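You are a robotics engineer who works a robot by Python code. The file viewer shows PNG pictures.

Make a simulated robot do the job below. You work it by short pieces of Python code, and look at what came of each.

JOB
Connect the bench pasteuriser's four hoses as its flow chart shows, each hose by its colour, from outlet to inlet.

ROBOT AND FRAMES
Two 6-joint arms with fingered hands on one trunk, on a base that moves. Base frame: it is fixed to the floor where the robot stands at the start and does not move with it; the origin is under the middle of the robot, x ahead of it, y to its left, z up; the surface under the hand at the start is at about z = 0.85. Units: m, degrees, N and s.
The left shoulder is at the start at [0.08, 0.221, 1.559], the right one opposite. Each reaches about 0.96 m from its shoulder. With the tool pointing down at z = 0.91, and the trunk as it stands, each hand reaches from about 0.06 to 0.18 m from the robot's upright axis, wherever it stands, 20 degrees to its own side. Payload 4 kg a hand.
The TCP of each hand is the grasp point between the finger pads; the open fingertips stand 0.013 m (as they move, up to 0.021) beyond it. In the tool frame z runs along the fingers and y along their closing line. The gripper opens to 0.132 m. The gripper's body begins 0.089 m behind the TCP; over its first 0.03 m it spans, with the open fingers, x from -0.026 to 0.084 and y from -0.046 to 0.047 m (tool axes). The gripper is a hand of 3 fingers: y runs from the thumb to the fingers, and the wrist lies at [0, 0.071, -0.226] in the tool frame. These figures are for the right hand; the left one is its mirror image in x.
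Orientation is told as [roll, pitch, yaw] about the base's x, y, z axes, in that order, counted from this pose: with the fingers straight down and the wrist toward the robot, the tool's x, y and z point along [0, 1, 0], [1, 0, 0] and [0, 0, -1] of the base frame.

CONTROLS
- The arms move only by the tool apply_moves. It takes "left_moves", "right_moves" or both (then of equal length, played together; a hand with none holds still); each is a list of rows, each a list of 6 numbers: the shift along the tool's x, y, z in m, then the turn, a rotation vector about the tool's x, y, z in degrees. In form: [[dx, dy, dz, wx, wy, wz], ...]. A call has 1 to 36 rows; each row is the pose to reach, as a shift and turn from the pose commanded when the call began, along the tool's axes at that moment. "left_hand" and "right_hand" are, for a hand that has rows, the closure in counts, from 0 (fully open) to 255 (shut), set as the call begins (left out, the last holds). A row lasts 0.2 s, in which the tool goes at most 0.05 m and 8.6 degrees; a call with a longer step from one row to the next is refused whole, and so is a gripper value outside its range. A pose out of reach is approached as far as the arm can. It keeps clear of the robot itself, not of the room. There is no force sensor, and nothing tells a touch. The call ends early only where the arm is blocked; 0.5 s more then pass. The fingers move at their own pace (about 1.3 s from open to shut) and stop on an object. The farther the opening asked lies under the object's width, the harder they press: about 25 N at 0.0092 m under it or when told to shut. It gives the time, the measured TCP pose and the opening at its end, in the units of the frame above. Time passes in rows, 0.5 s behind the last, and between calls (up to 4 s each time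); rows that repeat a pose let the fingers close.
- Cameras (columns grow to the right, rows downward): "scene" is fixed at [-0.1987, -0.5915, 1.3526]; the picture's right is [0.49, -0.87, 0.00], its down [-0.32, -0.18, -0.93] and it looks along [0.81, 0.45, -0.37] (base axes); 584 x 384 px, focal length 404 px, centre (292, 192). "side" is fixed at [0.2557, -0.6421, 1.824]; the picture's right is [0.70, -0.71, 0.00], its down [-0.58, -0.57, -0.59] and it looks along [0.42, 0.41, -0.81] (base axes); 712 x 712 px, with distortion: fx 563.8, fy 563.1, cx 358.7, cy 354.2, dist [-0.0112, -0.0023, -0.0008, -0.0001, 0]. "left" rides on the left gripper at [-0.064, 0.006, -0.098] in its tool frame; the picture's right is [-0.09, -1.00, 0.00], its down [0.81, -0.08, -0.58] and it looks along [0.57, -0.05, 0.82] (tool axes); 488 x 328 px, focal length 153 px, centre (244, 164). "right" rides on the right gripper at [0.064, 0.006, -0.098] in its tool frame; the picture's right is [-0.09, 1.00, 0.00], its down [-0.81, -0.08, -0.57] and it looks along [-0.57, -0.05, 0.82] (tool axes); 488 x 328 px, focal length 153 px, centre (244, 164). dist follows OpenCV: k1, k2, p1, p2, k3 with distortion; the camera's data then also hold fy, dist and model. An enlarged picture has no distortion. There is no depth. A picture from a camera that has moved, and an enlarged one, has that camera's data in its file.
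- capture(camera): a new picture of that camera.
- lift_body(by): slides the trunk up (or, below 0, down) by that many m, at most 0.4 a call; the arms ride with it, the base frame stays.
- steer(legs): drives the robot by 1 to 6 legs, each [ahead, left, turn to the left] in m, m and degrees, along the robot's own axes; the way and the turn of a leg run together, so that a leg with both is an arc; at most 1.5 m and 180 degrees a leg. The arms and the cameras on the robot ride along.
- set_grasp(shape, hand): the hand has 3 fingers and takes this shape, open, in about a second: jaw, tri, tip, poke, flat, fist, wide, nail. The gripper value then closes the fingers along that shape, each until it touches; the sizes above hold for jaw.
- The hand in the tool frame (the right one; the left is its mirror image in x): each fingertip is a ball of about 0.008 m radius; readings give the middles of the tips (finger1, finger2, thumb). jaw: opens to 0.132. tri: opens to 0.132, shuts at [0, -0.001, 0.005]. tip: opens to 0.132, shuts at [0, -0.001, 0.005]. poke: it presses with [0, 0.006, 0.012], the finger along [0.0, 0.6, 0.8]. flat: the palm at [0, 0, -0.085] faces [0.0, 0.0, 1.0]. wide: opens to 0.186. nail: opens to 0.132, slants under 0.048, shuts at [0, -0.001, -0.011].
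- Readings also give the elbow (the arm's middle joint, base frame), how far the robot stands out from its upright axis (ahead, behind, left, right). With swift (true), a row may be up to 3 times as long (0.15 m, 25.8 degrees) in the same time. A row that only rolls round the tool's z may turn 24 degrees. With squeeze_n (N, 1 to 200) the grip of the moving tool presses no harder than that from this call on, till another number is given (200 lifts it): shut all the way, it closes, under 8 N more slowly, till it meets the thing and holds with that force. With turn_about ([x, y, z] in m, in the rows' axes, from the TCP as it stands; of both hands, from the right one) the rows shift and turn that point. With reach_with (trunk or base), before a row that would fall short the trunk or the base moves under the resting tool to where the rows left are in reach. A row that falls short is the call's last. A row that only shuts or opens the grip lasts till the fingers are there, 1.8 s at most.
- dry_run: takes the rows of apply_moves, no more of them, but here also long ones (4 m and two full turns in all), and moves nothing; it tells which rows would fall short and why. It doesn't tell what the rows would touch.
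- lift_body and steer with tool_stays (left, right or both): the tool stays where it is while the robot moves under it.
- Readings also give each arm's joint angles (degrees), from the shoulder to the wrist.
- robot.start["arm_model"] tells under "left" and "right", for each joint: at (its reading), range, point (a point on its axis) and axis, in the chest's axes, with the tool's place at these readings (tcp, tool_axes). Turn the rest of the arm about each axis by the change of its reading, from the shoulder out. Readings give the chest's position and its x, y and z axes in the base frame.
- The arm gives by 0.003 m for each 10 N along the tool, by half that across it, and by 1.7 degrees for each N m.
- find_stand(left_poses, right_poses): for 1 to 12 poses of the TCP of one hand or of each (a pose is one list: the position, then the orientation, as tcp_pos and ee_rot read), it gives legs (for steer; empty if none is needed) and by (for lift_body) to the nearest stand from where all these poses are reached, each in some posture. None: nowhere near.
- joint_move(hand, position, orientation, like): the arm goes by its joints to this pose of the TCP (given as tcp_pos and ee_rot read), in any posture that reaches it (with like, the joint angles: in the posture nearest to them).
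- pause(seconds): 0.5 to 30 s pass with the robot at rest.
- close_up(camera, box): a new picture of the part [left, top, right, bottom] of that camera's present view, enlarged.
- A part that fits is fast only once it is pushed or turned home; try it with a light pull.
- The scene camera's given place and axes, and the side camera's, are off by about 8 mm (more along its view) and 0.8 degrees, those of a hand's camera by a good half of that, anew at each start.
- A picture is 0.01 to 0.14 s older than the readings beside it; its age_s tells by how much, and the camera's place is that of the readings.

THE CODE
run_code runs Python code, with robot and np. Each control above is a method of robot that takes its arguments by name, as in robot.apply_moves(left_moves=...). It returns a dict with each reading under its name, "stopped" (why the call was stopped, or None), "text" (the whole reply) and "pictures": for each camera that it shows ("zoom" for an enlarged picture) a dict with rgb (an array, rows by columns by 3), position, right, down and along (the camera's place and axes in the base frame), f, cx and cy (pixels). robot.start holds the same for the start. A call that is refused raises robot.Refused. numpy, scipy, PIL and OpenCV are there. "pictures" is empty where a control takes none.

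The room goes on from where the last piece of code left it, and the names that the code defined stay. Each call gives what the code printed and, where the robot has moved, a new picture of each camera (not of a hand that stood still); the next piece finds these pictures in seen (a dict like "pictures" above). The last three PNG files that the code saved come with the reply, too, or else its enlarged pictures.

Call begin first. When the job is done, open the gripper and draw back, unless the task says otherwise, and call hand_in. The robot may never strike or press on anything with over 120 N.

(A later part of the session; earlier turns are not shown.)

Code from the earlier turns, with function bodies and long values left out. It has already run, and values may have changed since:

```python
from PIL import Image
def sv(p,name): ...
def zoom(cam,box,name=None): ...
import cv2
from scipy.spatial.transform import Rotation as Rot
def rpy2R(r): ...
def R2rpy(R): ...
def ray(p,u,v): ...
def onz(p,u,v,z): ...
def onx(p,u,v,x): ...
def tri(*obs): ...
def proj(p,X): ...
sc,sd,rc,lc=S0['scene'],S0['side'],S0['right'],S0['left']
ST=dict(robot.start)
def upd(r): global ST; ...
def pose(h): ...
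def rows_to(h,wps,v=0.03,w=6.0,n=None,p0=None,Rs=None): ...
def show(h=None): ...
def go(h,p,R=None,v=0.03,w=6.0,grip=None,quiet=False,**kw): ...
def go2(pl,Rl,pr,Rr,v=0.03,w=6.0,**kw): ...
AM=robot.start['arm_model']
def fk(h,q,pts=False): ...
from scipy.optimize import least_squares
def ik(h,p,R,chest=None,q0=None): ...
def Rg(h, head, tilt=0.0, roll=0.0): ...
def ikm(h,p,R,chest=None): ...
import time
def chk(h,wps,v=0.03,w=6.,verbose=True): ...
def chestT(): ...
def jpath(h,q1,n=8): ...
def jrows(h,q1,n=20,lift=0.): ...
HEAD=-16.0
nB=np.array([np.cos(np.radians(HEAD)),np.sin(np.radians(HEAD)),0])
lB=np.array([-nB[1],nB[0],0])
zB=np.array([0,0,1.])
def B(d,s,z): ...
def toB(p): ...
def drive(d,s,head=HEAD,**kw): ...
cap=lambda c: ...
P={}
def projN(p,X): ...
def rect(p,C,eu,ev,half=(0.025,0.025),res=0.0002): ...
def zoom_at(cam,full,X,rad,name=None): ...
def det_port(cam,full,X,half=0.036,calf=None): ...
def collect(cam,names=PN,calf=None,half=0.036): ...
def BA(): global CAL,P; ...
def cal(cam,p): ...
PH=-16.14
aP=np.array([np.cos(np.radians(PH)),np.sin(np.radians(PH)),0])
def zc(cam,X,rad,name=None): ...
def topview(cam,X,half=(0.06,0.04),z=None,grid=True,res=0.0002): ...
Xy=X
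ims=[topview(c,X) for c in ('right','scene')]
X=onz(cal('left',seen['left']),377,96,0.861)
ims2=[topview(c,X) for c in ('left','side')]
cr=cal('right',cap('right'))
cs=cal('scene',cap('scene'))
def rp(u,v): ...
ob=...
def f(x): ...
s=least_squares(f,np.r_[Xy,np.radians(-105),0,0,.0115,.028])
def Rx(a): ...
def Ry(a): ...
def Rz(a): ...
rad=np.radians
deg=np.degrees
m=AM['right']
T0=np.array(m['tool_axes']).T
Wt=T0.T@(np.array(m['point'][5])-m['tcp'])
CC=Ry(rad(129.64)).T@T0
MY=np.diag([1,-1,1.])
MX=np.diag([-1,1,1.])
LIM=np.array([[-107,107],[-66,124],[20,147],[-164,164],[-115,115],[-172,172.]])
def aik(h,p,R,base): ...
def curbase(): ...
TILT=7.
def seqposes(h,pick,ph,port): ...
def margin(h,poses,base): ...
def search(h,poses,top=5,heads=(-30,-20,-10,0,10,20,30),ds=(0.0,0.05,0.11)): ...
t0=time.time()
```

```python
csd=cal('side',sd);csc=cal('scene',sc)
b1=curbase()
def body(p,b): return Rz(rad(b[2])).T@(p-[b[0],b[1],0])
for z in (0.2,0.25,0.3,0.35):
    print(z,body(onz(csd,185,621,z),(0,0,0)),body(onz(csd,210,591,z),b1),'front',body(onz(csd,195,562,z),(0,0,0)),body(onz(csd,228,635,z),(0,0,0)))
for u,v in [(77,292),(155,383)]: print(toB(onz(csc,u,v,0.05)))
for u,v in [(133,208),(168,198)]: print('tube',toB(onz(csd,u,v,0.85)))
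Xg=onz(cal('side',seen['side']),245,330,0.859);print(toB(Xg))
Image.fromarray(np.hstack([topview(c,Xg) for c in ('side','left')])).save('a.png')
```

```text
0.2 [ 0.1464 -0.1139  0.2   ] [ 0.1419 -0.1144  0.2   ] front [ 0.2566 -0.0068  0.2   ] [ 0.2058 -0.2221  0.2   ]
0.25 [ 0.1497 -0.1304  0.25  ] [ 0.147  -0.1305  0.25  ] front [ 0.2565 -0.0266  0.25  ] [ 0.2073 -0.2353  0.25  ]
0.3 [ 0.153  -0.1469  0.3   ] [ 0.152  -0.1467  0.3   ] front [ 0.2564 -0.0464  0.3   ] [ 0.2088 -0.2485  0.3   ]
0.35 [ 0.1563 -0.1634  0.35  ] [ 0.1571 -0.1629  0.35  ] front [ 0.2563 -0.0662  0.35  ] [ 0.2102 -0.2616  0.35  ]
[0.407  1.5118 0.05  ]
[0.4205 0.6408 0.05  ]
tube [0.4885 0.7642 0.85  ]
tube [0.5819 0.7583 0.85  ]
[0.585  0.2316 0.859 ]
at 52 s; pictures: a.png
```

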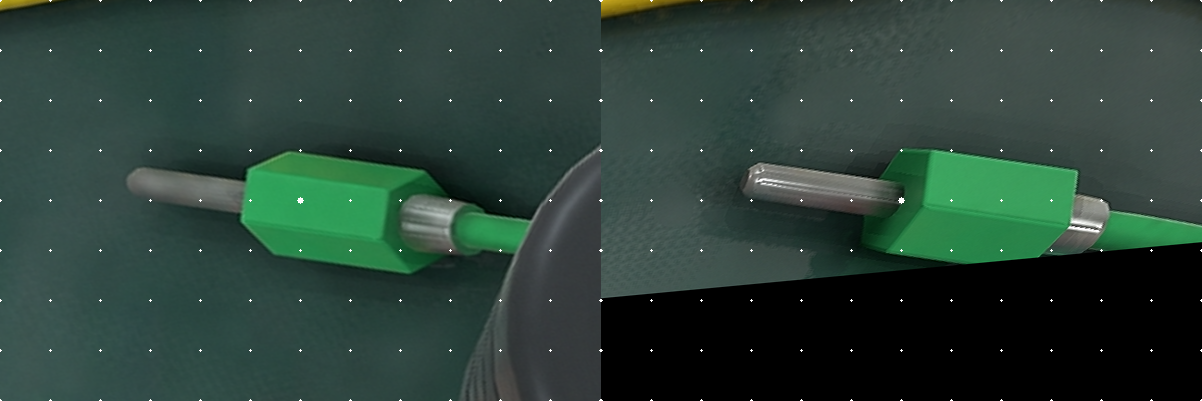

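```python
HR,HL=0.0108,0.028
HUE={'green':(60,85),'yellow':(18,35),'red':(170,8),'blue':(100,120)}
def cmask(rgb,col):
    hsv=cv2.cvtColor(cv2.GaussianBlur(rgb,(0,0),1.0),cv2.COLOR_RGB2HSV);a,b=HUE[col];h=hsv[...,0]
    m=((h>=a)&(h<=b)) if a<b else ((h>=a)|(h<=b))
    return (m&(hsv[...,1]>(140 if col!='yellow' else 130))&(hsv[...,2]>45)).astype(np.uint8)
def axes(hd,pt=0,ro=0):
    a=np.array([np.cos(hd)*np.cos(pt),np.sin(hd)*np.cos(pt),np.sin(pt)]);e1=np.cross(zB,a);e1/=np.linalg.norm(e1);e2=np.cross(a,e1)
    return a,np.cos(ro)*e1+np.sin(ro)*e2,-np.sin(ro)*e1+np.cos(ro)*e2
def hexv(c,a,e1,e2):
    k=rad(np.arange(6)*60.);ring=HR*(np.cos(k)[:,None]*e1+np.sin(k)[:,None]*e2)
    return np.vstack([c+ring-a*HL/2,c+ring+a*HL/2])
def draw(p,c,a,e1,e2,col=(255,0,255)):
    im=p['rgb'].copy();V=projN(p,hexv(c,a,e1,e2));I=lambda q:(int(round(q[0]*8-4)),int(round(q[1]*8-4)))
    for i in range(6):
        for j,k in((i,(i+1)%6),(i+6,(i+1)%6+6),(i,i+6)): cv2.line(im,I(V[j]),I(V[k]),col,1,cv2.LINE_AA,3)
    v=c-p['position'];w=np.cross(a,v);w/=np.linalg.norm(w)
    S=projN(p,np.array([c+a*0.014+w*.0034,c+a*.042+w*.0034,c+a*.042-w*.0034,c+a*.014-w*.0034]))
    for j in range(3): cv2.line(im,I(S[j]),I(S[j+1]),col,1,cv2.LINE_AA,3)
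    return im
DIRS=np.stack([np.cos(np.linspace(0,2*np.pi,72,endpoint=False)),np.sin(np.linspace(0,2*np.pi,72,endpoint=False))],1)
def fit_plug(cams,col,X,hd,z=0.8587,free=False,name='a.png'):
    D=[]
    for cam in cams:
        p=zc(cam,X,0.035);m=cmask(p['rgb'],col);sc_=p['f']/((X-p['position'])@p['along'])
        k=max(3,int(sc_*0.002))|1;m=cv2.morphologyEx(m,cv2.MORPH_OPEN,np.ones((3,3),np.uint8))
        n,lab,st,ce=cv2.connectedComponentsWithStats(m);dt=cv2.distanceTransform(m,cv2.DIST_L2,3)
        c0=projN(p,X);i=max(range(1,n),key=lambda i:dt[lab==i].max()-0.15*np.linalg.norm(ce[i]-c0))
        pts=np.argwhere(lab==i)[:,::-1]+0.5;D.append((p,(pts@DIRS.T).max(0)+0.5,sc_))
    def un(x): return (x[:3],)+axes(x[3],x[4],x[5])
    def f(x):
        V=hexv(*un(x));out=[((projN(p,V)@DIRS.T).max(0)-h)/s*1000 for p,h,s in D]
        return np.r_[np.concatenate(out),(x[2]-z)*(1e2 if free else 1e5),x[4]*(10 if free else 300),x[5]*(3 if free else 30)]
    s=least_squares(f,np.r_[X[:2],z,rad(hd),0,0],loss='soft_l1',f_scale=0.3,x_scale=[.001]*3+[.05]*3);x=s.x
    print(col,'B',toB(x[:3]),'head,pitch,roll',deg(x[3:]),'rms mm',np.sqrt(np.mean(s.fun**2)).round(2))
    if name: Image.fromarray(np.hstack([cv2.resize(draw(p,*un(x)),(int(400*p['rgb'].shape[1]/p['rgb'].shape[0]),400)) for p,_,_ in D])).save(name)
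    return x[:3],deg(x[3])
Xg,hg=fit_plug(['side'],'green',B(.583,.22,.859),66)
print(search('right',[(Xg+[0,0,.1],Rg('right',hg,TILT)),(Xg,Rg('right',hg,TILT)),(Xg+[0,0,.08],Rg('right',HEAD,TILT))],heads=(0,),ds=(0.1,)))
print(search('right',seqposes('right',Xg,hg,P['tank_out'])[-3:],heads=(0,),ds=(0.1,)))
print(search('left',seqposes('left',Xg,hg,P['tank_out'])[-3:],heads=(0,),ds=(0.1,)))
```

```text
green B [0.5825 0.222  0.8587] head,pitch,roll [65.5486 -0.013  -0.0983] rms mm 0.77
[(np.float64(16.6), 0.1, np.float64(0.35), 0, 1.58), (np.float64(14.2), 0.1, np.float64(0.1), 0, 1.58), (np.float64(13.5), 0.1, np.float64(0.3), 0, 1.58), (np.float64(11.4), 0.1, np.float64(0.25), 0, 1.58), (np.float64(11.0), 0.1, np.float64(0.15), 0, 1.58)]
[(np.float64(11.5), 0.1, np.float64(0.7), 0, 1.42), (np.float64(11.3), 0.1, np.float64(0.7), 0, 1.5), (np.float64(9.1), 0.1, np.float64(0.65), 0, 1.42), (np.float64(7.2), 0.1, np.float64(0.6), 0, 1.42), (np.float64(5.9), 0.1, np.float64(0.55), 0, 1.42)]
[(np.float64(25.5), 0.1, np.float64(0.05), 0, 1.42), (np.float64(24.9), 0.1, np.float64(-0.05), 0, 1.34), (np.float64(23.6), 0.1, np.float64(-0.0), 0, 1.42), (np.float64(21.7), 0.1, np.float64(0.1), 0, 1.42), (np.float64(20.6), 0.1, np.float64(-0.0), 0, 1.34)]
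at 52 s; pictures: a.png
```

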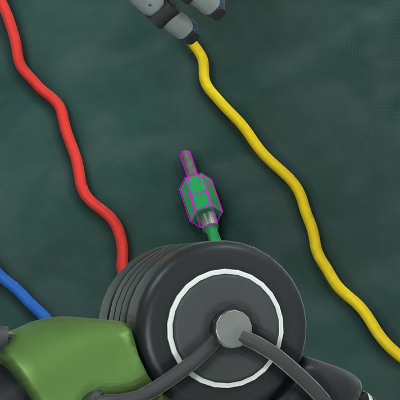

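```python
ps=[(Xg+[0,0,.05],Rg('left',hg,TILT)),(Xg,Rg('left',hg,TILT)),(Xg+[0,0,.05],Rg('left',hg-45,TILT)),(Xg+[0,0,.06],Rg('left',HEAD,TILT))]
for o in search('left',ps,heads=(-10,0,10),ds=(0.0,0.05,0.1),top=8):
    b=B(o[1],o[2],0);print(np.array(o),[aik('left',p,R,(b[0],b[1],HEAD+o[3],o[4]))[0].round() for p,R in ps[:2]])
for s_,cz in((0.6,1.45),(0.65,1.45),(0.7,1.45)):
    b=B(0.1,s_,0);print(s_,aik('right',P['tank_out']-aP*.014,Rg('right',PH,TILT),(b[0],b[1],HEAD,cz)))
for s_,cz in((0.0,1.45),(0.1,1.45),(0.2,1.45)):
    b=B(0.1,s_,0);print(s_,aik('left',P['tank_out']-aP*.014,Rg('left',PH,TILT),(b[0],b[1],HEAD,cz)))
```

```text
[  8.1    0.1   -0.25 -10.     1.58] [array([  38.,   20.,   57.,  -28., -107.,  -35.]), array([ 38.,  26.,  39., -27., -96., -29.])]
[  8.1   0.1  -0.4 -10.    1.5] [array([  51.,   35.,   48.,  -35., -104.,  -49.]), array([ 51.,  41.,  28., -33., -93., -41.])]
[ 5.7   0.1  -0.45  0.    1.42] [array([  41.,   44.,   45.,  -36., -109.,  -53.]), array([ 41.,  48.,  28., -34., -99., -46.])]
[ 5.1   0.1  -0.2   0.    1.58] [array([  19.,   22.,   54.,  -24., -110.,  -26.]), array([ 19.,  28.,  35., -23., -98., -21.])]
[ 5.    0.1  -0.35  0.    1.5 ] [array([  33.,   32.,   52.,  -32., -110.,  -44.]), array([  33.,   36.,   36.,  -30., -100.,  -37.])]
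[  5.     0.1   -0.45 -10.     1.42] [array([  55.,   40.,   52.,  -37., -110.,  -58.]), array([  55.,   42.,   40.,  -36., -102.,  -52.])]
[  4.5    0.1   -0.35 -10.     1.5 ] [array([  47.,   27.,   60.,  -34., -111.,  -49.]), array([  47.,   30.,   47.,  -32., -102.,  -43.])]
[  3.9    0.1   -0.2  -10.     1.58] [array([  32.,   16.,   63.,  -26., -111.,  -31.]), array([  32.,   21.,   48.,  -25., -101.,  -26.])]
0.6 (array([-15.9091,  43.6068,  38.865 , -40.0602, -89.4735, -68.5472]), np.float64(18.864967378402113))
0.65 (array([-11.3859,  40.0952,  45.2947, -40.4409, -88.7912, -73.867 ]), np.float64(25.29466038392701))
0.7 (array([ -6.7144,  38.0415,  48.9653, -40.5636, -86.9908, -78.4649]), np.float64(28.00916048209325))
0.0 (array([ 17.4585,  45.2284,  35.8301, -39.526 , -66.7247, -93.6521]), np.float64(15.830108318095284))
0.1 (array([  8.3684,  38.5355,  48.0884, -39.7152, -76.7742, -90.0497]), np.float64(28.088358654604065))
0.2 (array([ -1.1627,  36.975 ,  50.8456, -40.4059, -83.8242, -83.4399]), np.float64(30.845564466223465))
at 52 s; pictures: none, as the robot has not moved
```

```python
def RB(x,y,z):
    b=curbase();return Rz(rad(b[2]))@np.array([x,y,0])+[b[0],b[1],z]
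def pathok(h,wps,v=0.03,w=6.):
    Pp,R=pose(h);b=curbase();mg=99;qp=np.array(ST[h+'_joint angles'])[[0,1,3,4,5,6]]
    for r in rows_to(h,wps,v,w):
        q,m_=aik(h,Pp+R@np.array(r[:3]),R@Rot.from_rotvec(r[3:],degrees=True).as_matrix(),b)
        if q is None: return -99
        if np.abs(q-qp).max()>40: return -98
        qp=q;mg=min(mg,m_)
    return mg
def mv(h,wps,v=0.03,w=6.,grip=None,minm=1.,settle=0,**kw):
    m_=pathok(h,wps,v,w);assert m_>minm,('margin',m_)
    rows=rows_to(h,wps,v,w);rows+= [rows[-1]]*settle;assert len(rows)<=36,len(rows)
    a={h+'_moves':rows}
    if grip is not None:a[h+'_hand']=int(grip)
    r=upd(robot.apply_moves(**a,**kw))
    for ln in r['text'].split('\n'):
        if 'reach' in ln or 'block' in ln: print(ln)
    p,R=pose(h);print(h,'B',toB(p),'err mm',(toB(p-wps[-1][0])*1000).round(1),'open',ST[h+'_opening'],'margin %.0f'%m_);return r
def park(h):
    sg=1 if h=='left' else -1;b=curbase()
    return mv(h,[(pose(h)[0]+[0,0,0.06],None),(RB(0.40,sg*0.36,b[3]-0.40),Rg(h,b[2],55))],v=0.04,w=8)
park('left')
mv('right',[(RB(0.45,-0.15,1.0),Rg('right',HEAD+30,15))],grip=160)
drive(0.095,0.35)
def tcp_for(h,c,R,along=0.,a=None,up=0.001):
    return c+[0,0,up]-R@np.array([0,0,0.0045])+(a*along if a is not None else 0)
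R=Rg('right',hg,TILT)
mv('right',[(tcp_for('right',Xg,R)+[0,0,0.05],R)],settle=2)
Xg,hg=fit_plug(['right'],'green',Xg,hg)
```

```text
left hand out of reach, approached as far as the arm can: row 8 (row 8: the arm would meet the robot's body; short by 0.038 m and 5.0 degrees)
left B [0.5336 0.4268 1.151 ] err mm [ 18.6 -18.  -31.4] open 0.1321 margin 6
right B [ 0.5651 -0.0644  1.0005] err mm [-0.8 -0.1  0.5] open 0.0453 margin 37
base [0.097  0.3518 0.    ] -16.0
right B [0.5814 0.2209 0.9149] err mm [-1.  -0.5  0.7] open 0.0491 margin 20
green B [0.5819 0.222  0.8587] head,pitch,roll [65.6804 -0.0023  0.126 ] rms mm 0.29
at 62 s; pictures: scene, right, left, side, a.png
```

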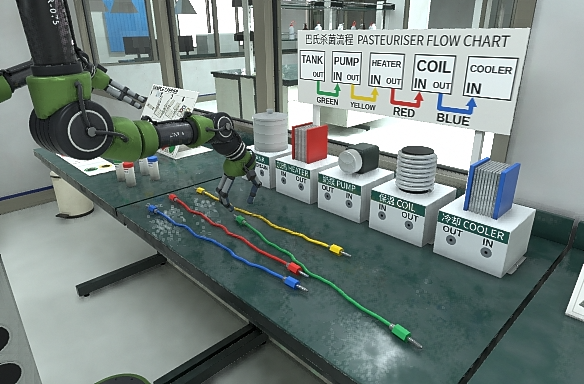

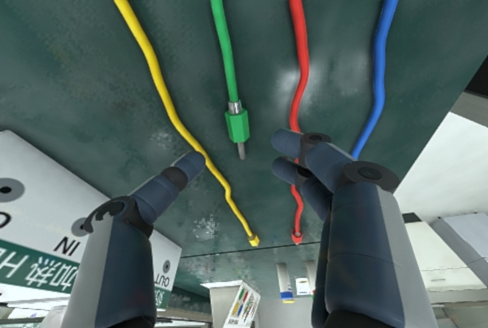

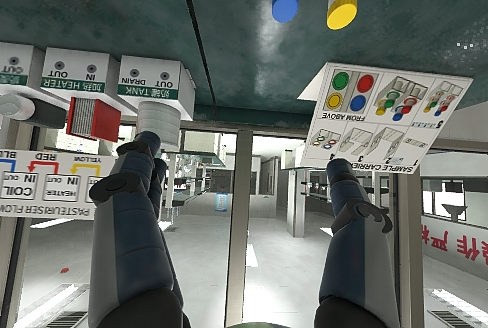

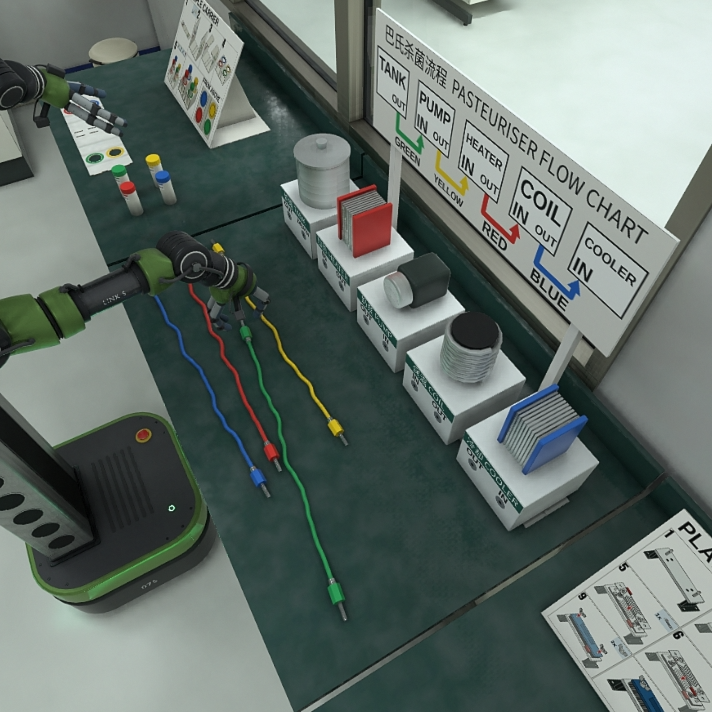

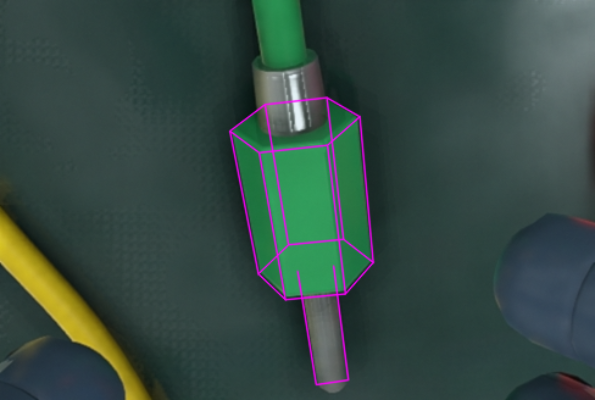

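```python
def pick(h,X,hd,tilt=TILT,grip0=175):
    R=Rg(h,hd,tilt);t=tcp_for(h,X,R)
    mv(h,[(t+[0,0,0.012],R)],v=0.015,grip=grip0,settle=1)
    mv(h,[(t,R)],v=0.006,settle=2)
    r=upd(robot.apply_moves(**{h+'_moves':[[0]*6]*3,h+'_hand':255}))
    print('closed',r[h+'_opening'],r[h+'_fingertips'])
    return R,t
R,t=pick('right',Xg,hg)
z1=zc('right',Xg,0.035,'a.png')
mv('right',[(t+[0,0,0.04],R)],v=0.01,settle=2)
print(ST['right_fingertips'])
z1=zc('right',Xg+[0,0,.04],0.035,'b.png');z1=zc('scene',Xg+[0,0,.04],0.035,'c.png')
```

```text
right B [0.5813 0.2199 0.8736] err mm [-0.5 -1.6 -2.6] open 0.0399 margin 21
right B [0.5825 0.222  0.8672] err mm [0.6 0.6 3. ] open 0.0402 margin 22
closed 0.0175 [[0.0118, 0.018, 0.0055], [-0.0123, 0.0166, 0.004], [0.0, -0.0133, 0.0031]]
right B [0.5812 0.2215 0.9024] err mm [-0.7  0.  -1.8] open 0.0001 margin 20
[[0.0116, 0.0029, 0.0033], [-0.0119, 0.0033, 0.0046], [0.0003, 0.0004, 0.0007]]
at 68 s; pictures: scene, right, side, a.png, b.png, c.png
```

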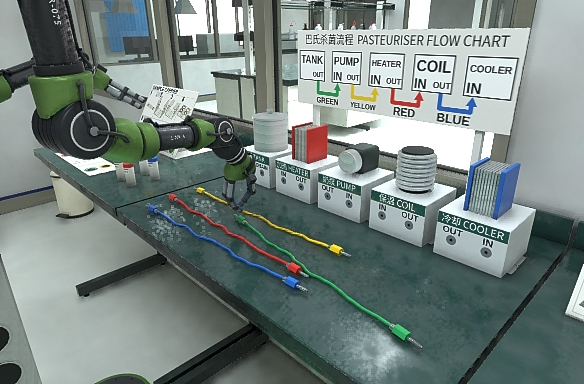

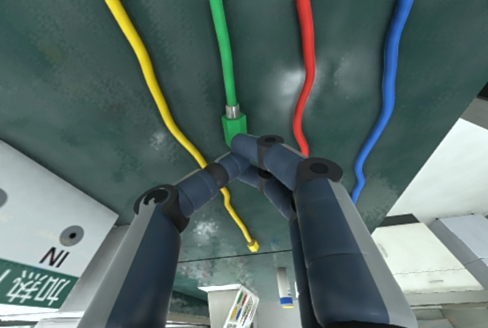

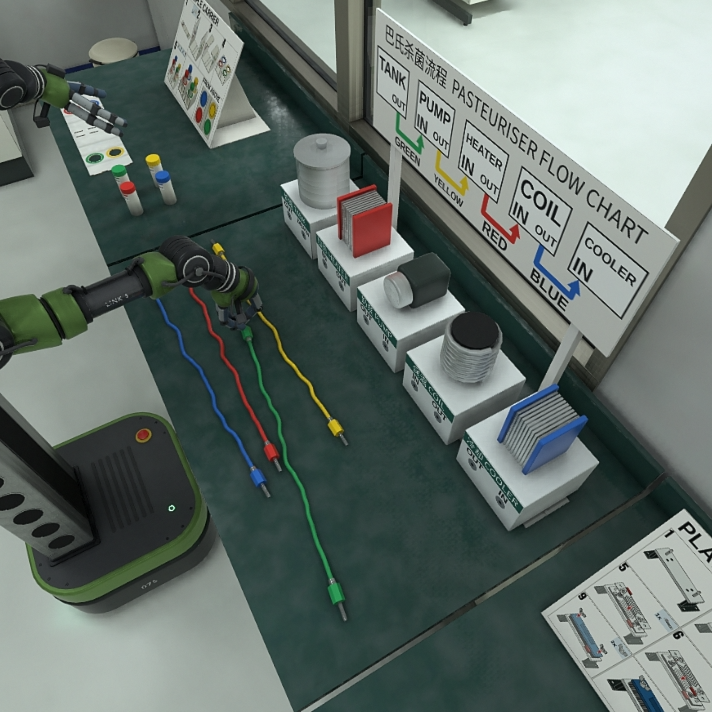

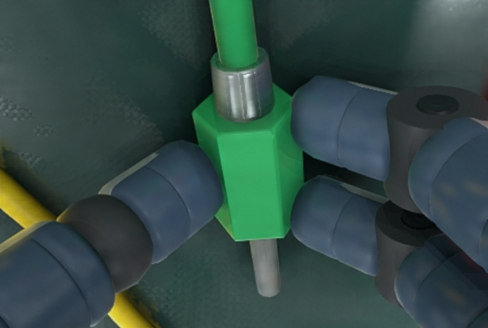

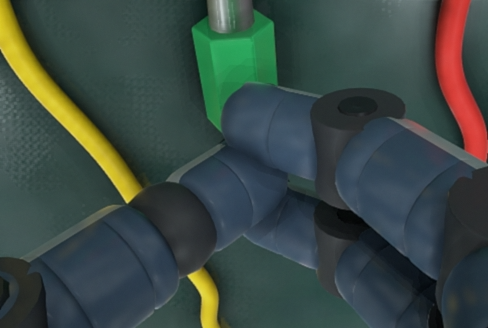

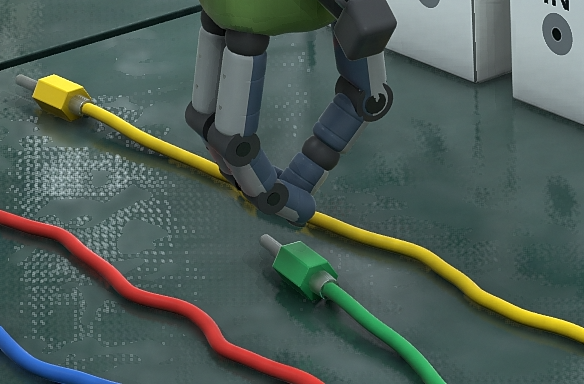

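```python
def rd(h,n=3):
    for i in range(n):
        upd(robot.pause(seconds=0.5));print(ST['t'],toB(pose(h)[0]),ST[h+'_ee_rot'],ST['chest position'],ST[h+'_joint angles'])
upd(robot.apply_moves(right_moves=[[0]*6],right_hand=175));rd('right',2)
Rr=pose('right')[1]
for dz in (0.02,-0.02):
    rows=[list(Rr.T@[0,0,dz*k/2])+[0,0,0] for k in (1,2,2)]
    upd(robot.apply_moves(right_moves=[[float(v) for v in r] for r in rows]));print('moved',dz,toB(pose('right')[0]));rd('right',3)
Xg,hg=fit_plug(['right'],'green',Xg,hg)
```

```text
69.9 [0.5812 0.2215 0.9023] [-7.0, -0.3, 155.9] [0.1918, 0.3126, 1.5832] [-12.0, -5.3, 0.0, 88.4, -11.2, -44.0, -151.6]
70.4 [0.5812 0.2215 0.9023] [-7.0, -0.3, 155.9] [0.1918, 0.3126, 1.5832] [-12.0, -5.3, 0.0, 88.4, -11.2, -44.0, -151.6]
moved 0.02 [0.5808 0.2205 0.9227]
72.0 [0.5808 0.2205 0.9227] [-7.1, -0.3, 155.9] [0.1917, 0.3127, 1.5832] [-12.0, -6.0, 0.0, 92.5, -10.5, -47.4, -152.6]
72.5 [0.5809 0.2206 0.9227] [-7.1, -0.3, 155.9] [0.1917, 0.3126, 1.5832] [-12.0, -6.0, 0.0, 92.5, -10.5, -47.4, -152.6]
73.0 [0.5809 0.2206 0.9227] [-7.0, -0.3, 155.9] [0.1918, 0.3126, 1.5832] [-12.0, -6.0, 0.0, 92.5, -10.5, -47.4, -152.6]
moved -0.02 [0.5812 0.2207 0.9029]
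74.4 [0.5811 0.2207 0.9029] [-7.0, -0.3, 155.9] [0.1918, 0.3126, 1.5832] [-11.9, -5.4, 0.0, 88.6, -11.1, -44.1, -151.8]
74.9 [0.581  0.2207 0.9029] [-7.0, -0.3, 155.9] [0.1918, 0.3126, 1.5832] [-11.9, -5.4, 0.0, 88.6, -11.1, -44.1, -151.8]
75.4 [0.581  0.2207 0.9029] [-7.0, -0.3, 155.9] [0.1918, 0.3126, 1.5832] [-11.9, -5.4, 0.0, 88.6, -11.1, -44.1, -151.8]
green B [0.5839 0.2216 0.8587] head,pitch,roll [64.522  -0.0058 -0.1214] rms mm 0.38
at 75 s; pictures: scene, right, side, a.png
```

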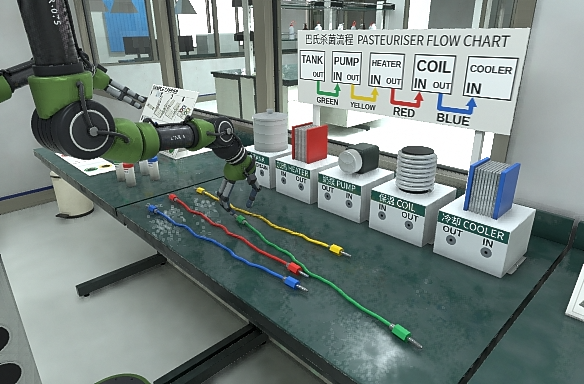

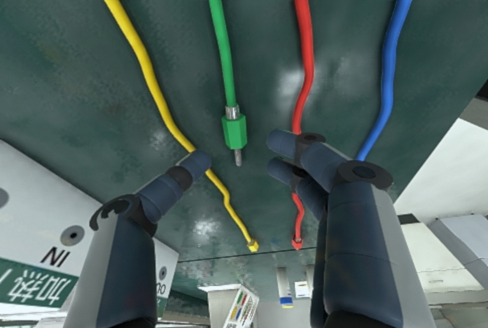

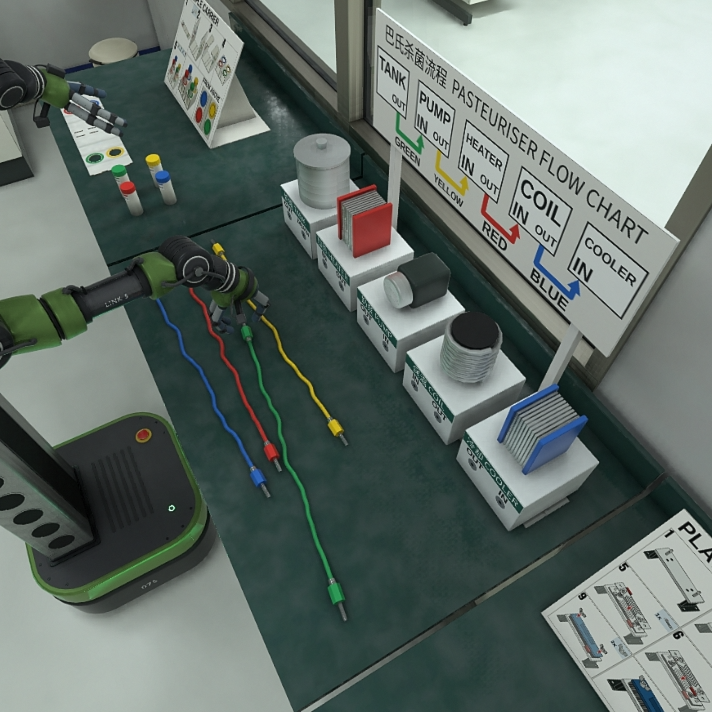

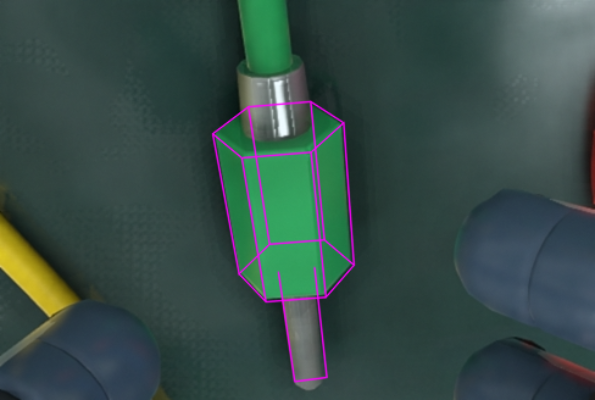

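```python
CMD={}
def sync(h=None):
    for a in([h] if h else['left','right']): CMD[a]=pose(a)
sync()
def mv(h,wps,v=0.03,w=6.,grip=None,minm=1.,settle=0,blend=0.3,quiet=False,**kw):
    p0,Rs=CMD[h]
    wps=[(np.array(p,float),R) for p,R in wps];Rc=Rs
    for i,(p,R) in enumerate(wps):
        if R is None: wps[i]=(p,Rc)
        Rc=wps[i][1]
    m_=pathok(h,wps,v,w);assert m_>minm,('margin',m_)
    rows=rows_to(h,wps,v,w,p0=p0,Rs=Rs);rows+=[rows[-1]]*settle;assert len(rows)<=36,len(rows)
    a={h+'_moves':rows}
    if grip is not None:a[h+'_hand']=int(grip)
    r=upd(robot.apply_moves(**a,**kw));bad=bool(r['stopped'])
    for ln in r['text'].split('\n'):
        if 'reach' in ln or 'block' in ln: print(ln);bad=True
    p,R=pose(h);pt,Rt=wps[-1];rv=Rot.from_matrix(R@Rt.T).as_rotvec()
    if bad: sync(h)
    else: CMD[h]=(pt+blend*(p-pt),Rot.from_rotvec(blend*rv).as_matrix()@Rt)
    if not quiet: print(h,'B',toB(p),'err mm',(toB(p-pt)*1000).round(1),'deg',toB(deg(rv)).round(1),'open',ST[h+'_opening'],'margin %.0f'%m_)
    return r
def grip(h,g,n=1,**kw):
    r=upd(robot.apply_moves(**{h+'_moves':[[0]*6]*n,h+'_hand':int(g)},**kw));print('grip',g,r[h+'_opening'],r[h+'_fingertips']);return r
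TILT=4.
def pick(h,X,hd,tilt=None,grip0=180,zt=0.8610):
    R=Rg(h,hd,TILT if tilt is None else tilt);t=tcp_for(h,X,R);t[2]=zt
    mv(h,[(t+[0,0,0.012],R)],v=0.015,grip=grip0,settle=1)
    mv(h,[(t,R)],v=0.004,settle=2,blend=0)
    grip(h,255,3)
    return R,t
R,t=pick('right',Xg,hg)
z1=zc('right',Xg,0.035,'a.png')
mv('right',[(t+[0,0,0.04],R)],v=0.008,settle=2)
print(ST['right_fingertips'])
z1=zc('right',Xg+[0,0,.04],0.035,'b.png');z1=zc('scene',Xg+[0,0,.04],0.035,'c.png')
```

```text
right B [0.5838 0.2221 0.8734] err mm [-0.   0.9  0.4] deg [-0.1  0.  -0.2] open 0.0389 margin 22
right B [0.5851 0.2218 0.8651] err mm [1.3 0.5 4.1] deg [-0.3  0.1 -0.3] open 0.0392 margin 28
grip 255 0.0185 [[0.012, 0.0203, 0.0044], [-0.012, 0.0177, 0.006], [-0.0003, -0.0181, 0.0048]]
right B [0.5855 0.2211 0.9005] err mm [ 1.7 -0.2 -0.5] deg [-0.1  0.  -0.2] open 0.0 margin 25
[[0.0124, 0.002, 0.0032], [-0.0119, 0.0013, 0.003], [0.0003, 0.0001, 0.0009]]
at 82 s; pictures: scene, right, side, a.png, b.png, c.png
```

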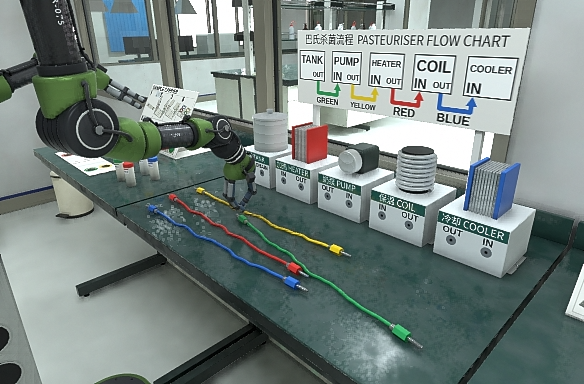

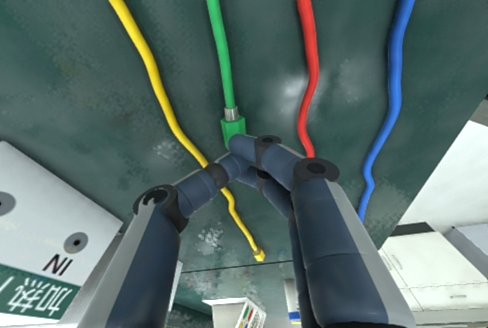

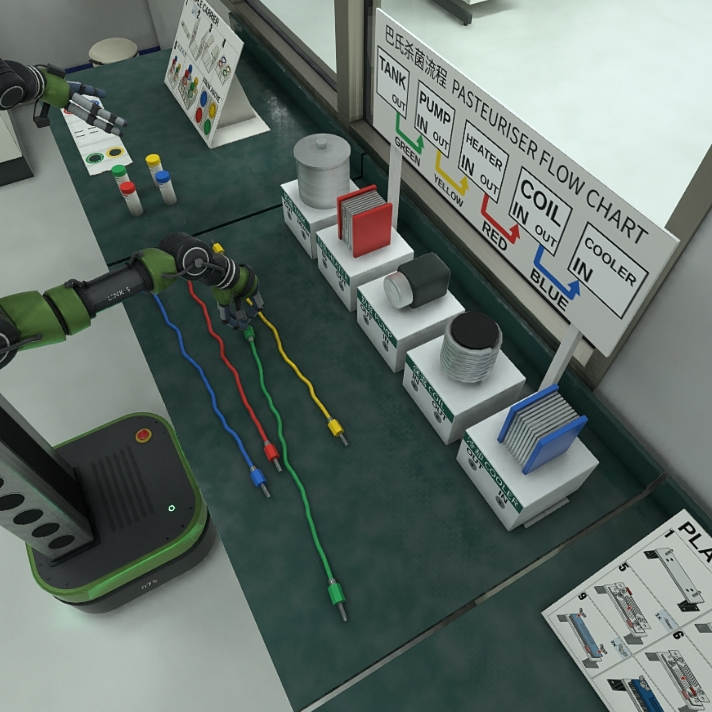

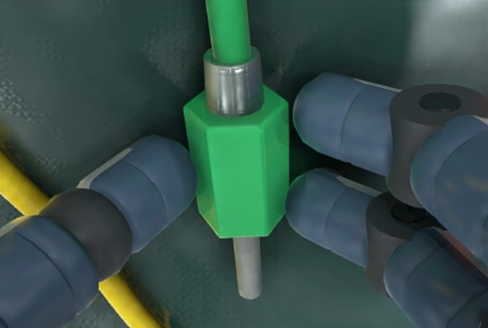

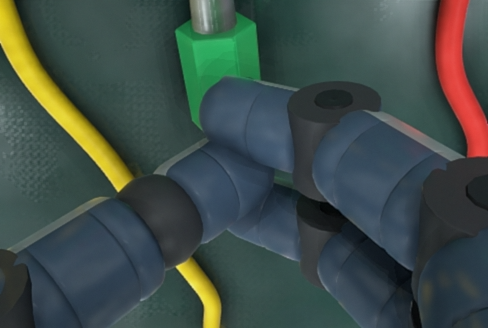

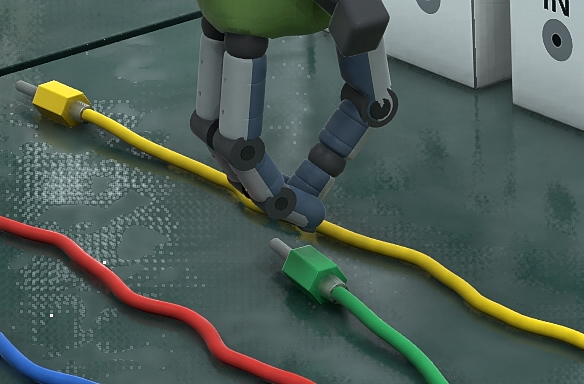

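```python
upd(robot.set_grasp(shape='nail',hand='right'))
ims=[]
for g in (150,175,195,215,235):
    grip('right',g)
    if g in(175,195,215):
        p=pose('right')[0]
        ims.append(np.hstack([cv2.resize(zc('scene',p+[0,0,0.01],0.04)['rgb'],(500,328)),zc('right',p,0.04)['rgb']]))
Image.fromarray(np.vstack(ims)).save('b.png')
grip('right',150)
Xg,hg=fit_plug(['right'],'green',Xg,hg)
```

```text
grip 150 0.0557 [[0.0121, 0.0329, -0.0051], [-0.0125, 0.032, -0.0053], [-0.0001, -0.0309, -0.0079]]
grip 175 0.0356 [[0.0124, 0.024, -0.0117], [-0.0112, 0.0237, -0.0118], [0.0006, -0.0231, -0.0155]]
grip 195 0.0309 [[0.0124, 0.023, -0.0114], [-0.0121, 0.0233, -0.0113], [-0.0003, -0.0229, -0.0132]]
grip 215 0.0194 [[0.0122, 0.0164, -0.0112], [-0.0122, 0.0167, -0.0121], [0.0, -0.0152, -0.014]]
grip 235 0.0095 [[0.0123, 0.0135, -0.0112], [-0.0116, 0.0127, -0.0115], [0.0, -0.0137, -0.0114]]
grip 150 0.0542 [[0.0116, 0.0354, -0.0064], [-0.0123, 0.0351, -0.0073], [-0.0003, -0.0361, -0.0079]]
green B [0.5897 0.2193 0.8587] head,pitch,roll [63.2259 -0.0042 -0.0729] rms mm 0.36
at 90 s; pictures: scene, right, side, b.png, a.png
```

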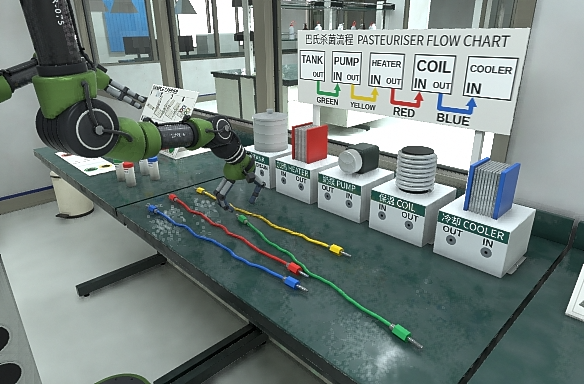

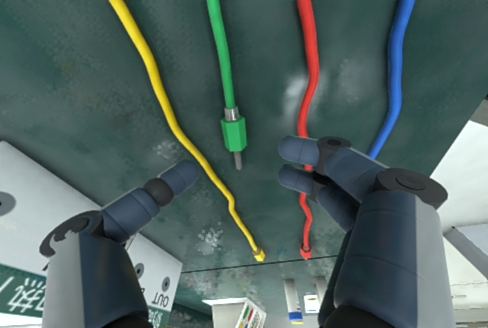

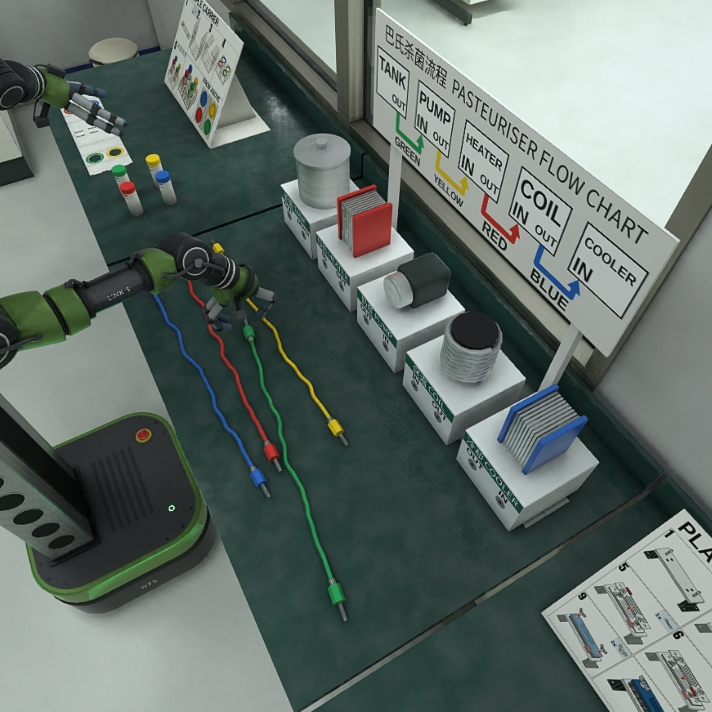

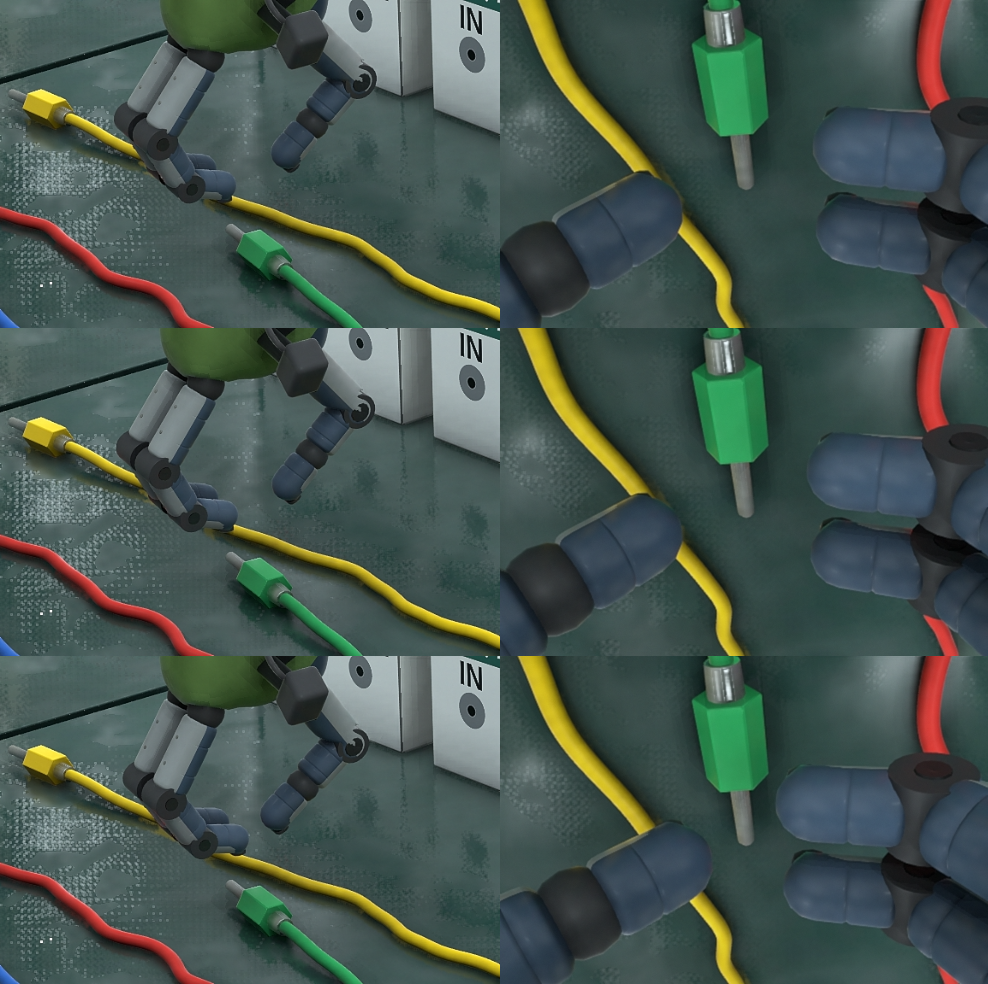

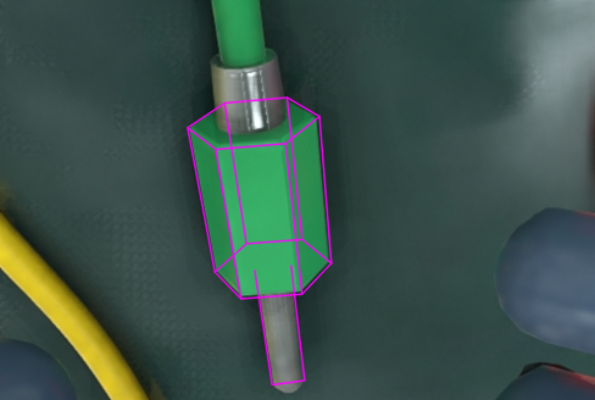

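```python
R=Rg('right',hg,0);t=np.array([Xg[0],Xg[1],0.86])
mv('right',[(t+[0,0,0.02],R)],v=0.015,grip=183,settle=3)
print(ST['right_fingertips'])
for z in (0.856,0.850,0.847):
    t[2]=z;mv('right',[(t,R)],v=0.006,settle=1,blend=0)
print(ST['right_fingertips'])
def look(h,X,name,cams=None,rad_=0.035):
    ims=[zc(c,X,rad_)['rgb'] for c in (cams or [h,'scene'])]
    im=np.hstack([cv2.resize(i,(int(i.shape[1]*380/i.shape[0]),380),interpolation=cv2.INTER_AREA) for i in ims])
    if name: Image.fromarray(im).save(name)
    return im
look('right',Xg,'a.png')
grip('right',255,1,squeeze_n=5);upd(robot.pause(seconds=1));print(ST['right_opening'],ST['right_fingertips'],toB(pose('right')[0]))
_=look('right',Xg,'b.png')
```

```text
right B [0.5917 0.2187 0.8804] err mm [ 2.  -0.6  0.4] deg [-0.1 -0.2 -0.1] open 0.0378 margin 28
[[0.0124, 0.0269, -0.0107], [-0.0114, 0.0271, -0.0108], [-0.0005, -0.027, -0.0122]]
right B [0.59   0.2208 0.8572] err mm [0.3 1.5 1.2] deg [-0.1 -0.2 -0. ] open 0.0378 margin 32
right B [0.5893 0.2197 0.8494] err mm [-0.5  0.4 -0.6] deg [-0.1 -0.1 -0.1] open 0.0378 margin 34
right B [0.5895 0.2206 0.8484] err mm [-0.2  1.4  1.4] deg [-0.2 -0.3 -0.1] open 0.0378 margin 35
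[[0.0124, 0.0269, -0.0107], [-0.0114, 0.0271, -0.0108], [-0.0002, -0.0268, -0.0123]]
grip 255 0.0193 [[0.0117, 0.0166, -0.0114], [-0.0117, 0.0166, -0.0112], [0.0, -0.0181, -0.0128]]
0.0186 [[0.0117, 0.0166, -0.0114], [-0.0117, 0.0166, -0.0112], [-0.0006, -0.0169, -0.0128]] [0.5889 0.2202 0.8476]
at 96 s; pictures: scene, right, side, a.png, b.png
```

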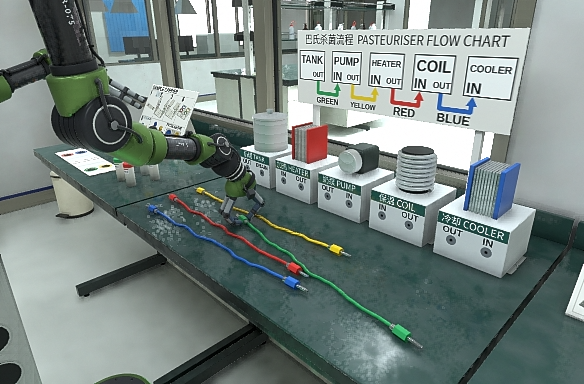

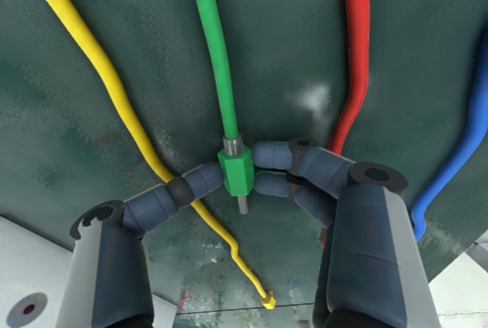

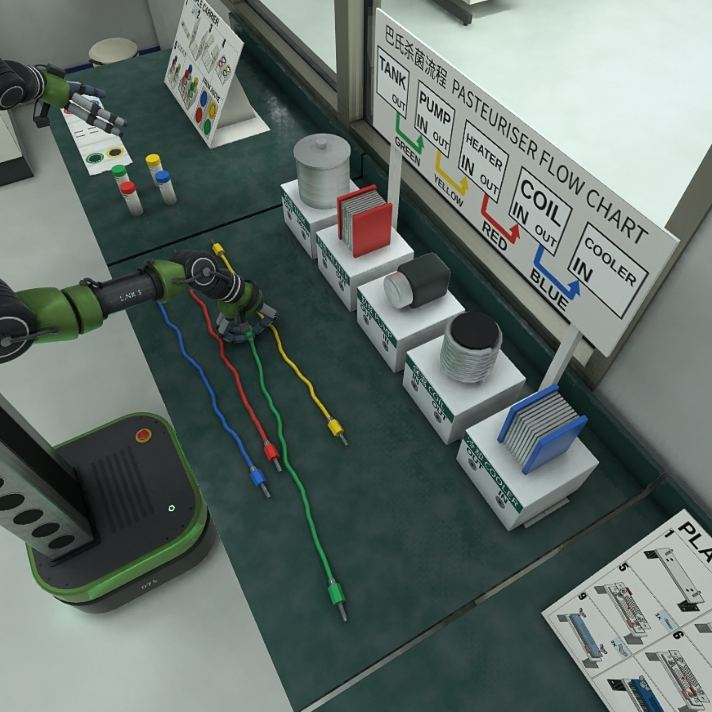

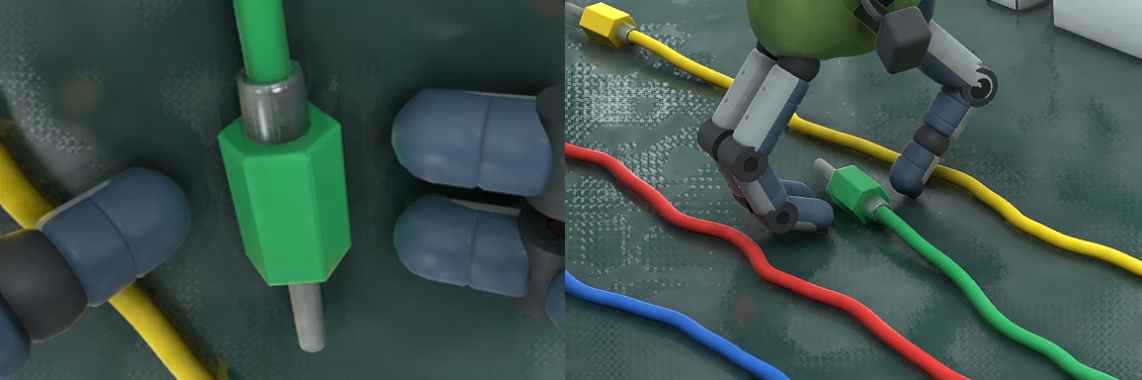

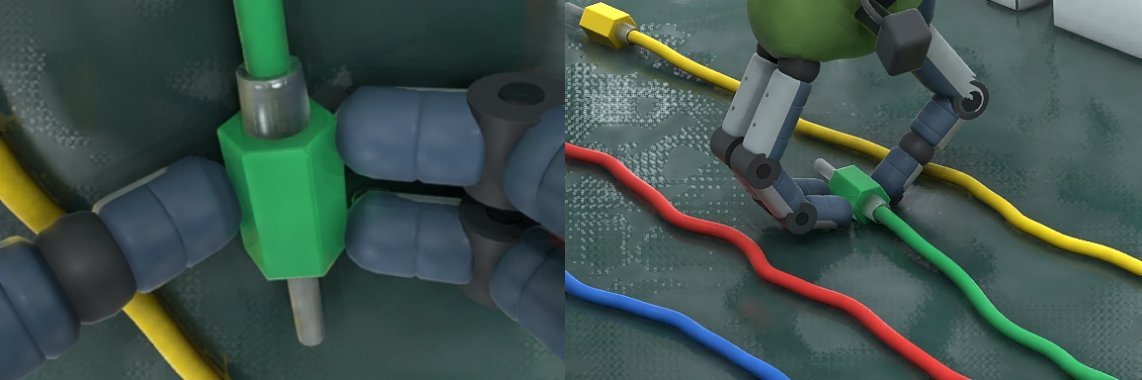

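```python
mv('right',[(t+[0,0,0.03],R)],v=0.008,settle=1)
print(ST['right_fingertips'])
_=look('right',Xg+[0,0,.03],'a.png')
upd(robot.pause(seconds=3));print(ST['right_opening'],ST['right_fingertips'])
_=look('right',Xg+[0,0,.03],'b.png')
```

```text
right B [0.5883 0.2198 0.8773] err mm [-1.4  0.5  0.3] deg [-0.  -0.2 -0.1] open 0.018 margin 31
[[0.0117, 0.0166, -0.0114], [-0.0117, 0.0166, -0.0112], [-0.0006, -0.0169, -0.0128]]
0.0181 [[0.0114, 0.0156, -0.0108], [-0.0119, 0.0155, -0.0111], [0.0004, -0.0184, -0.0134]]
at 101 s; pictures: scene, right, side, a.png, b.png
```

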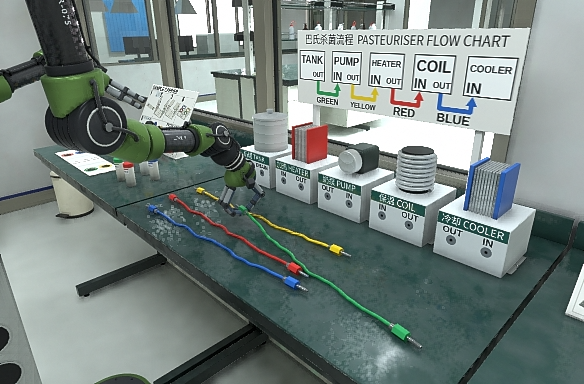

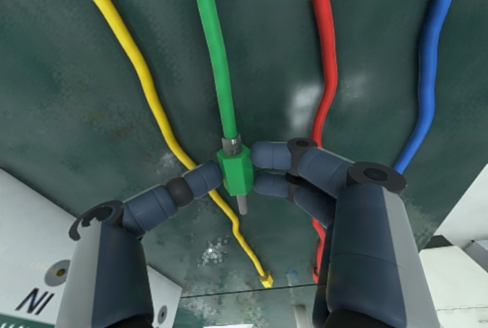

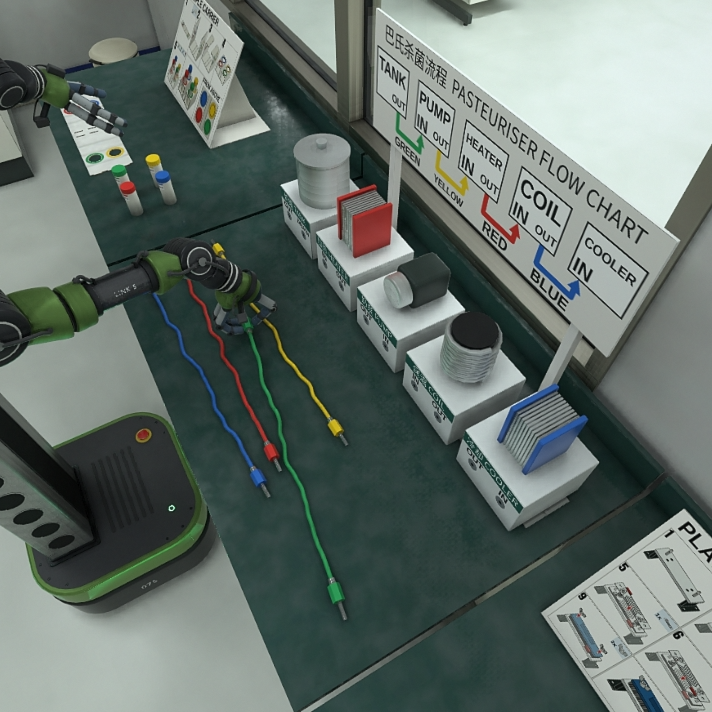

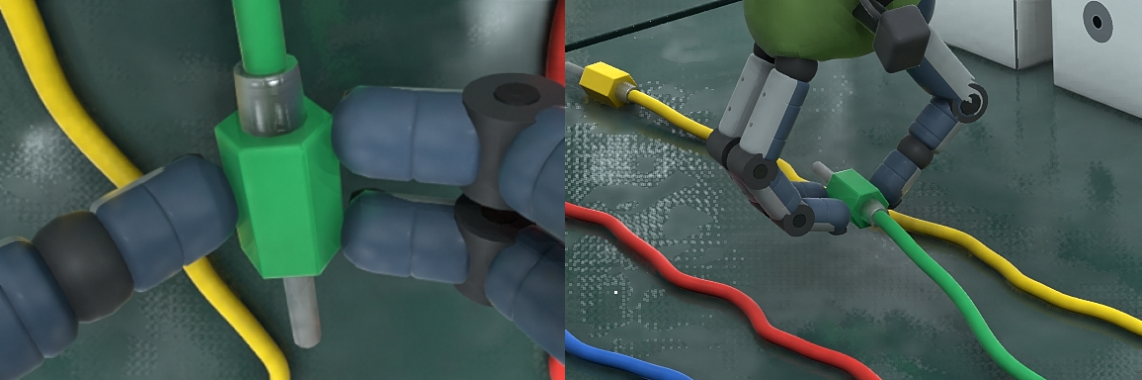

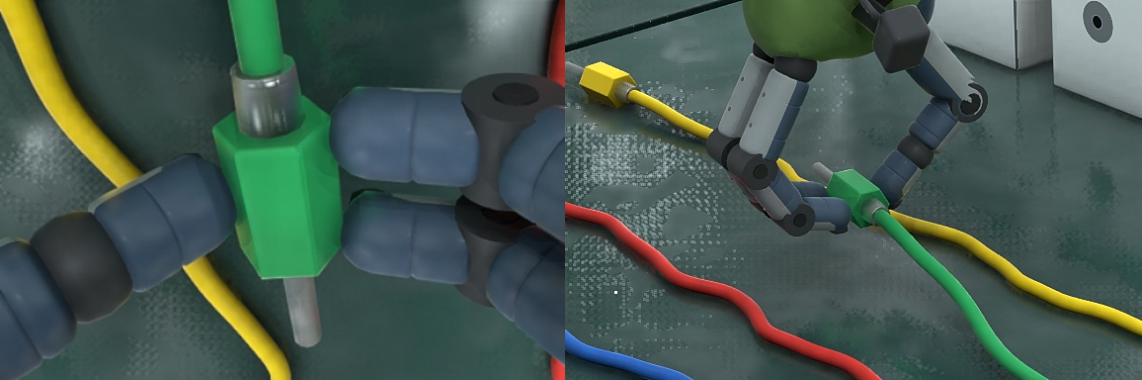

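```python
mv('right',[(t+[0,0,0.012],R)],v=0.008,settle=1)
grip('right',255,1,squeeze_n=10)
_=look('right',Xg+[0,0,.012],'a.png')
upd(robot.pause(seconds=4));print(ST['right_opening'],ST['right_fingertips'])
_=look('right',Xg+[0,0,.012],'b.png')
```

```text
right B [0.5905 0.2203 0.8597] err mm [0.7 1.  0.7] deg [-0.1 -0.1 -0.1] open 0.0181 margin 32
grip 255 0.0178 [[0.0114, 0.0156, -0.0108], [-0.0116, 0.0158, -0.0123], [0.0, -0.0168, -0.0126]]
0.0175 [[0.0114, 0.0156, -0.0108], [-0.0116, 0.0158, -0.0123], [0.0, -0.0168, -0.0126]]
at 106 s; pictures: scene, right, side, a.png, b.png
```

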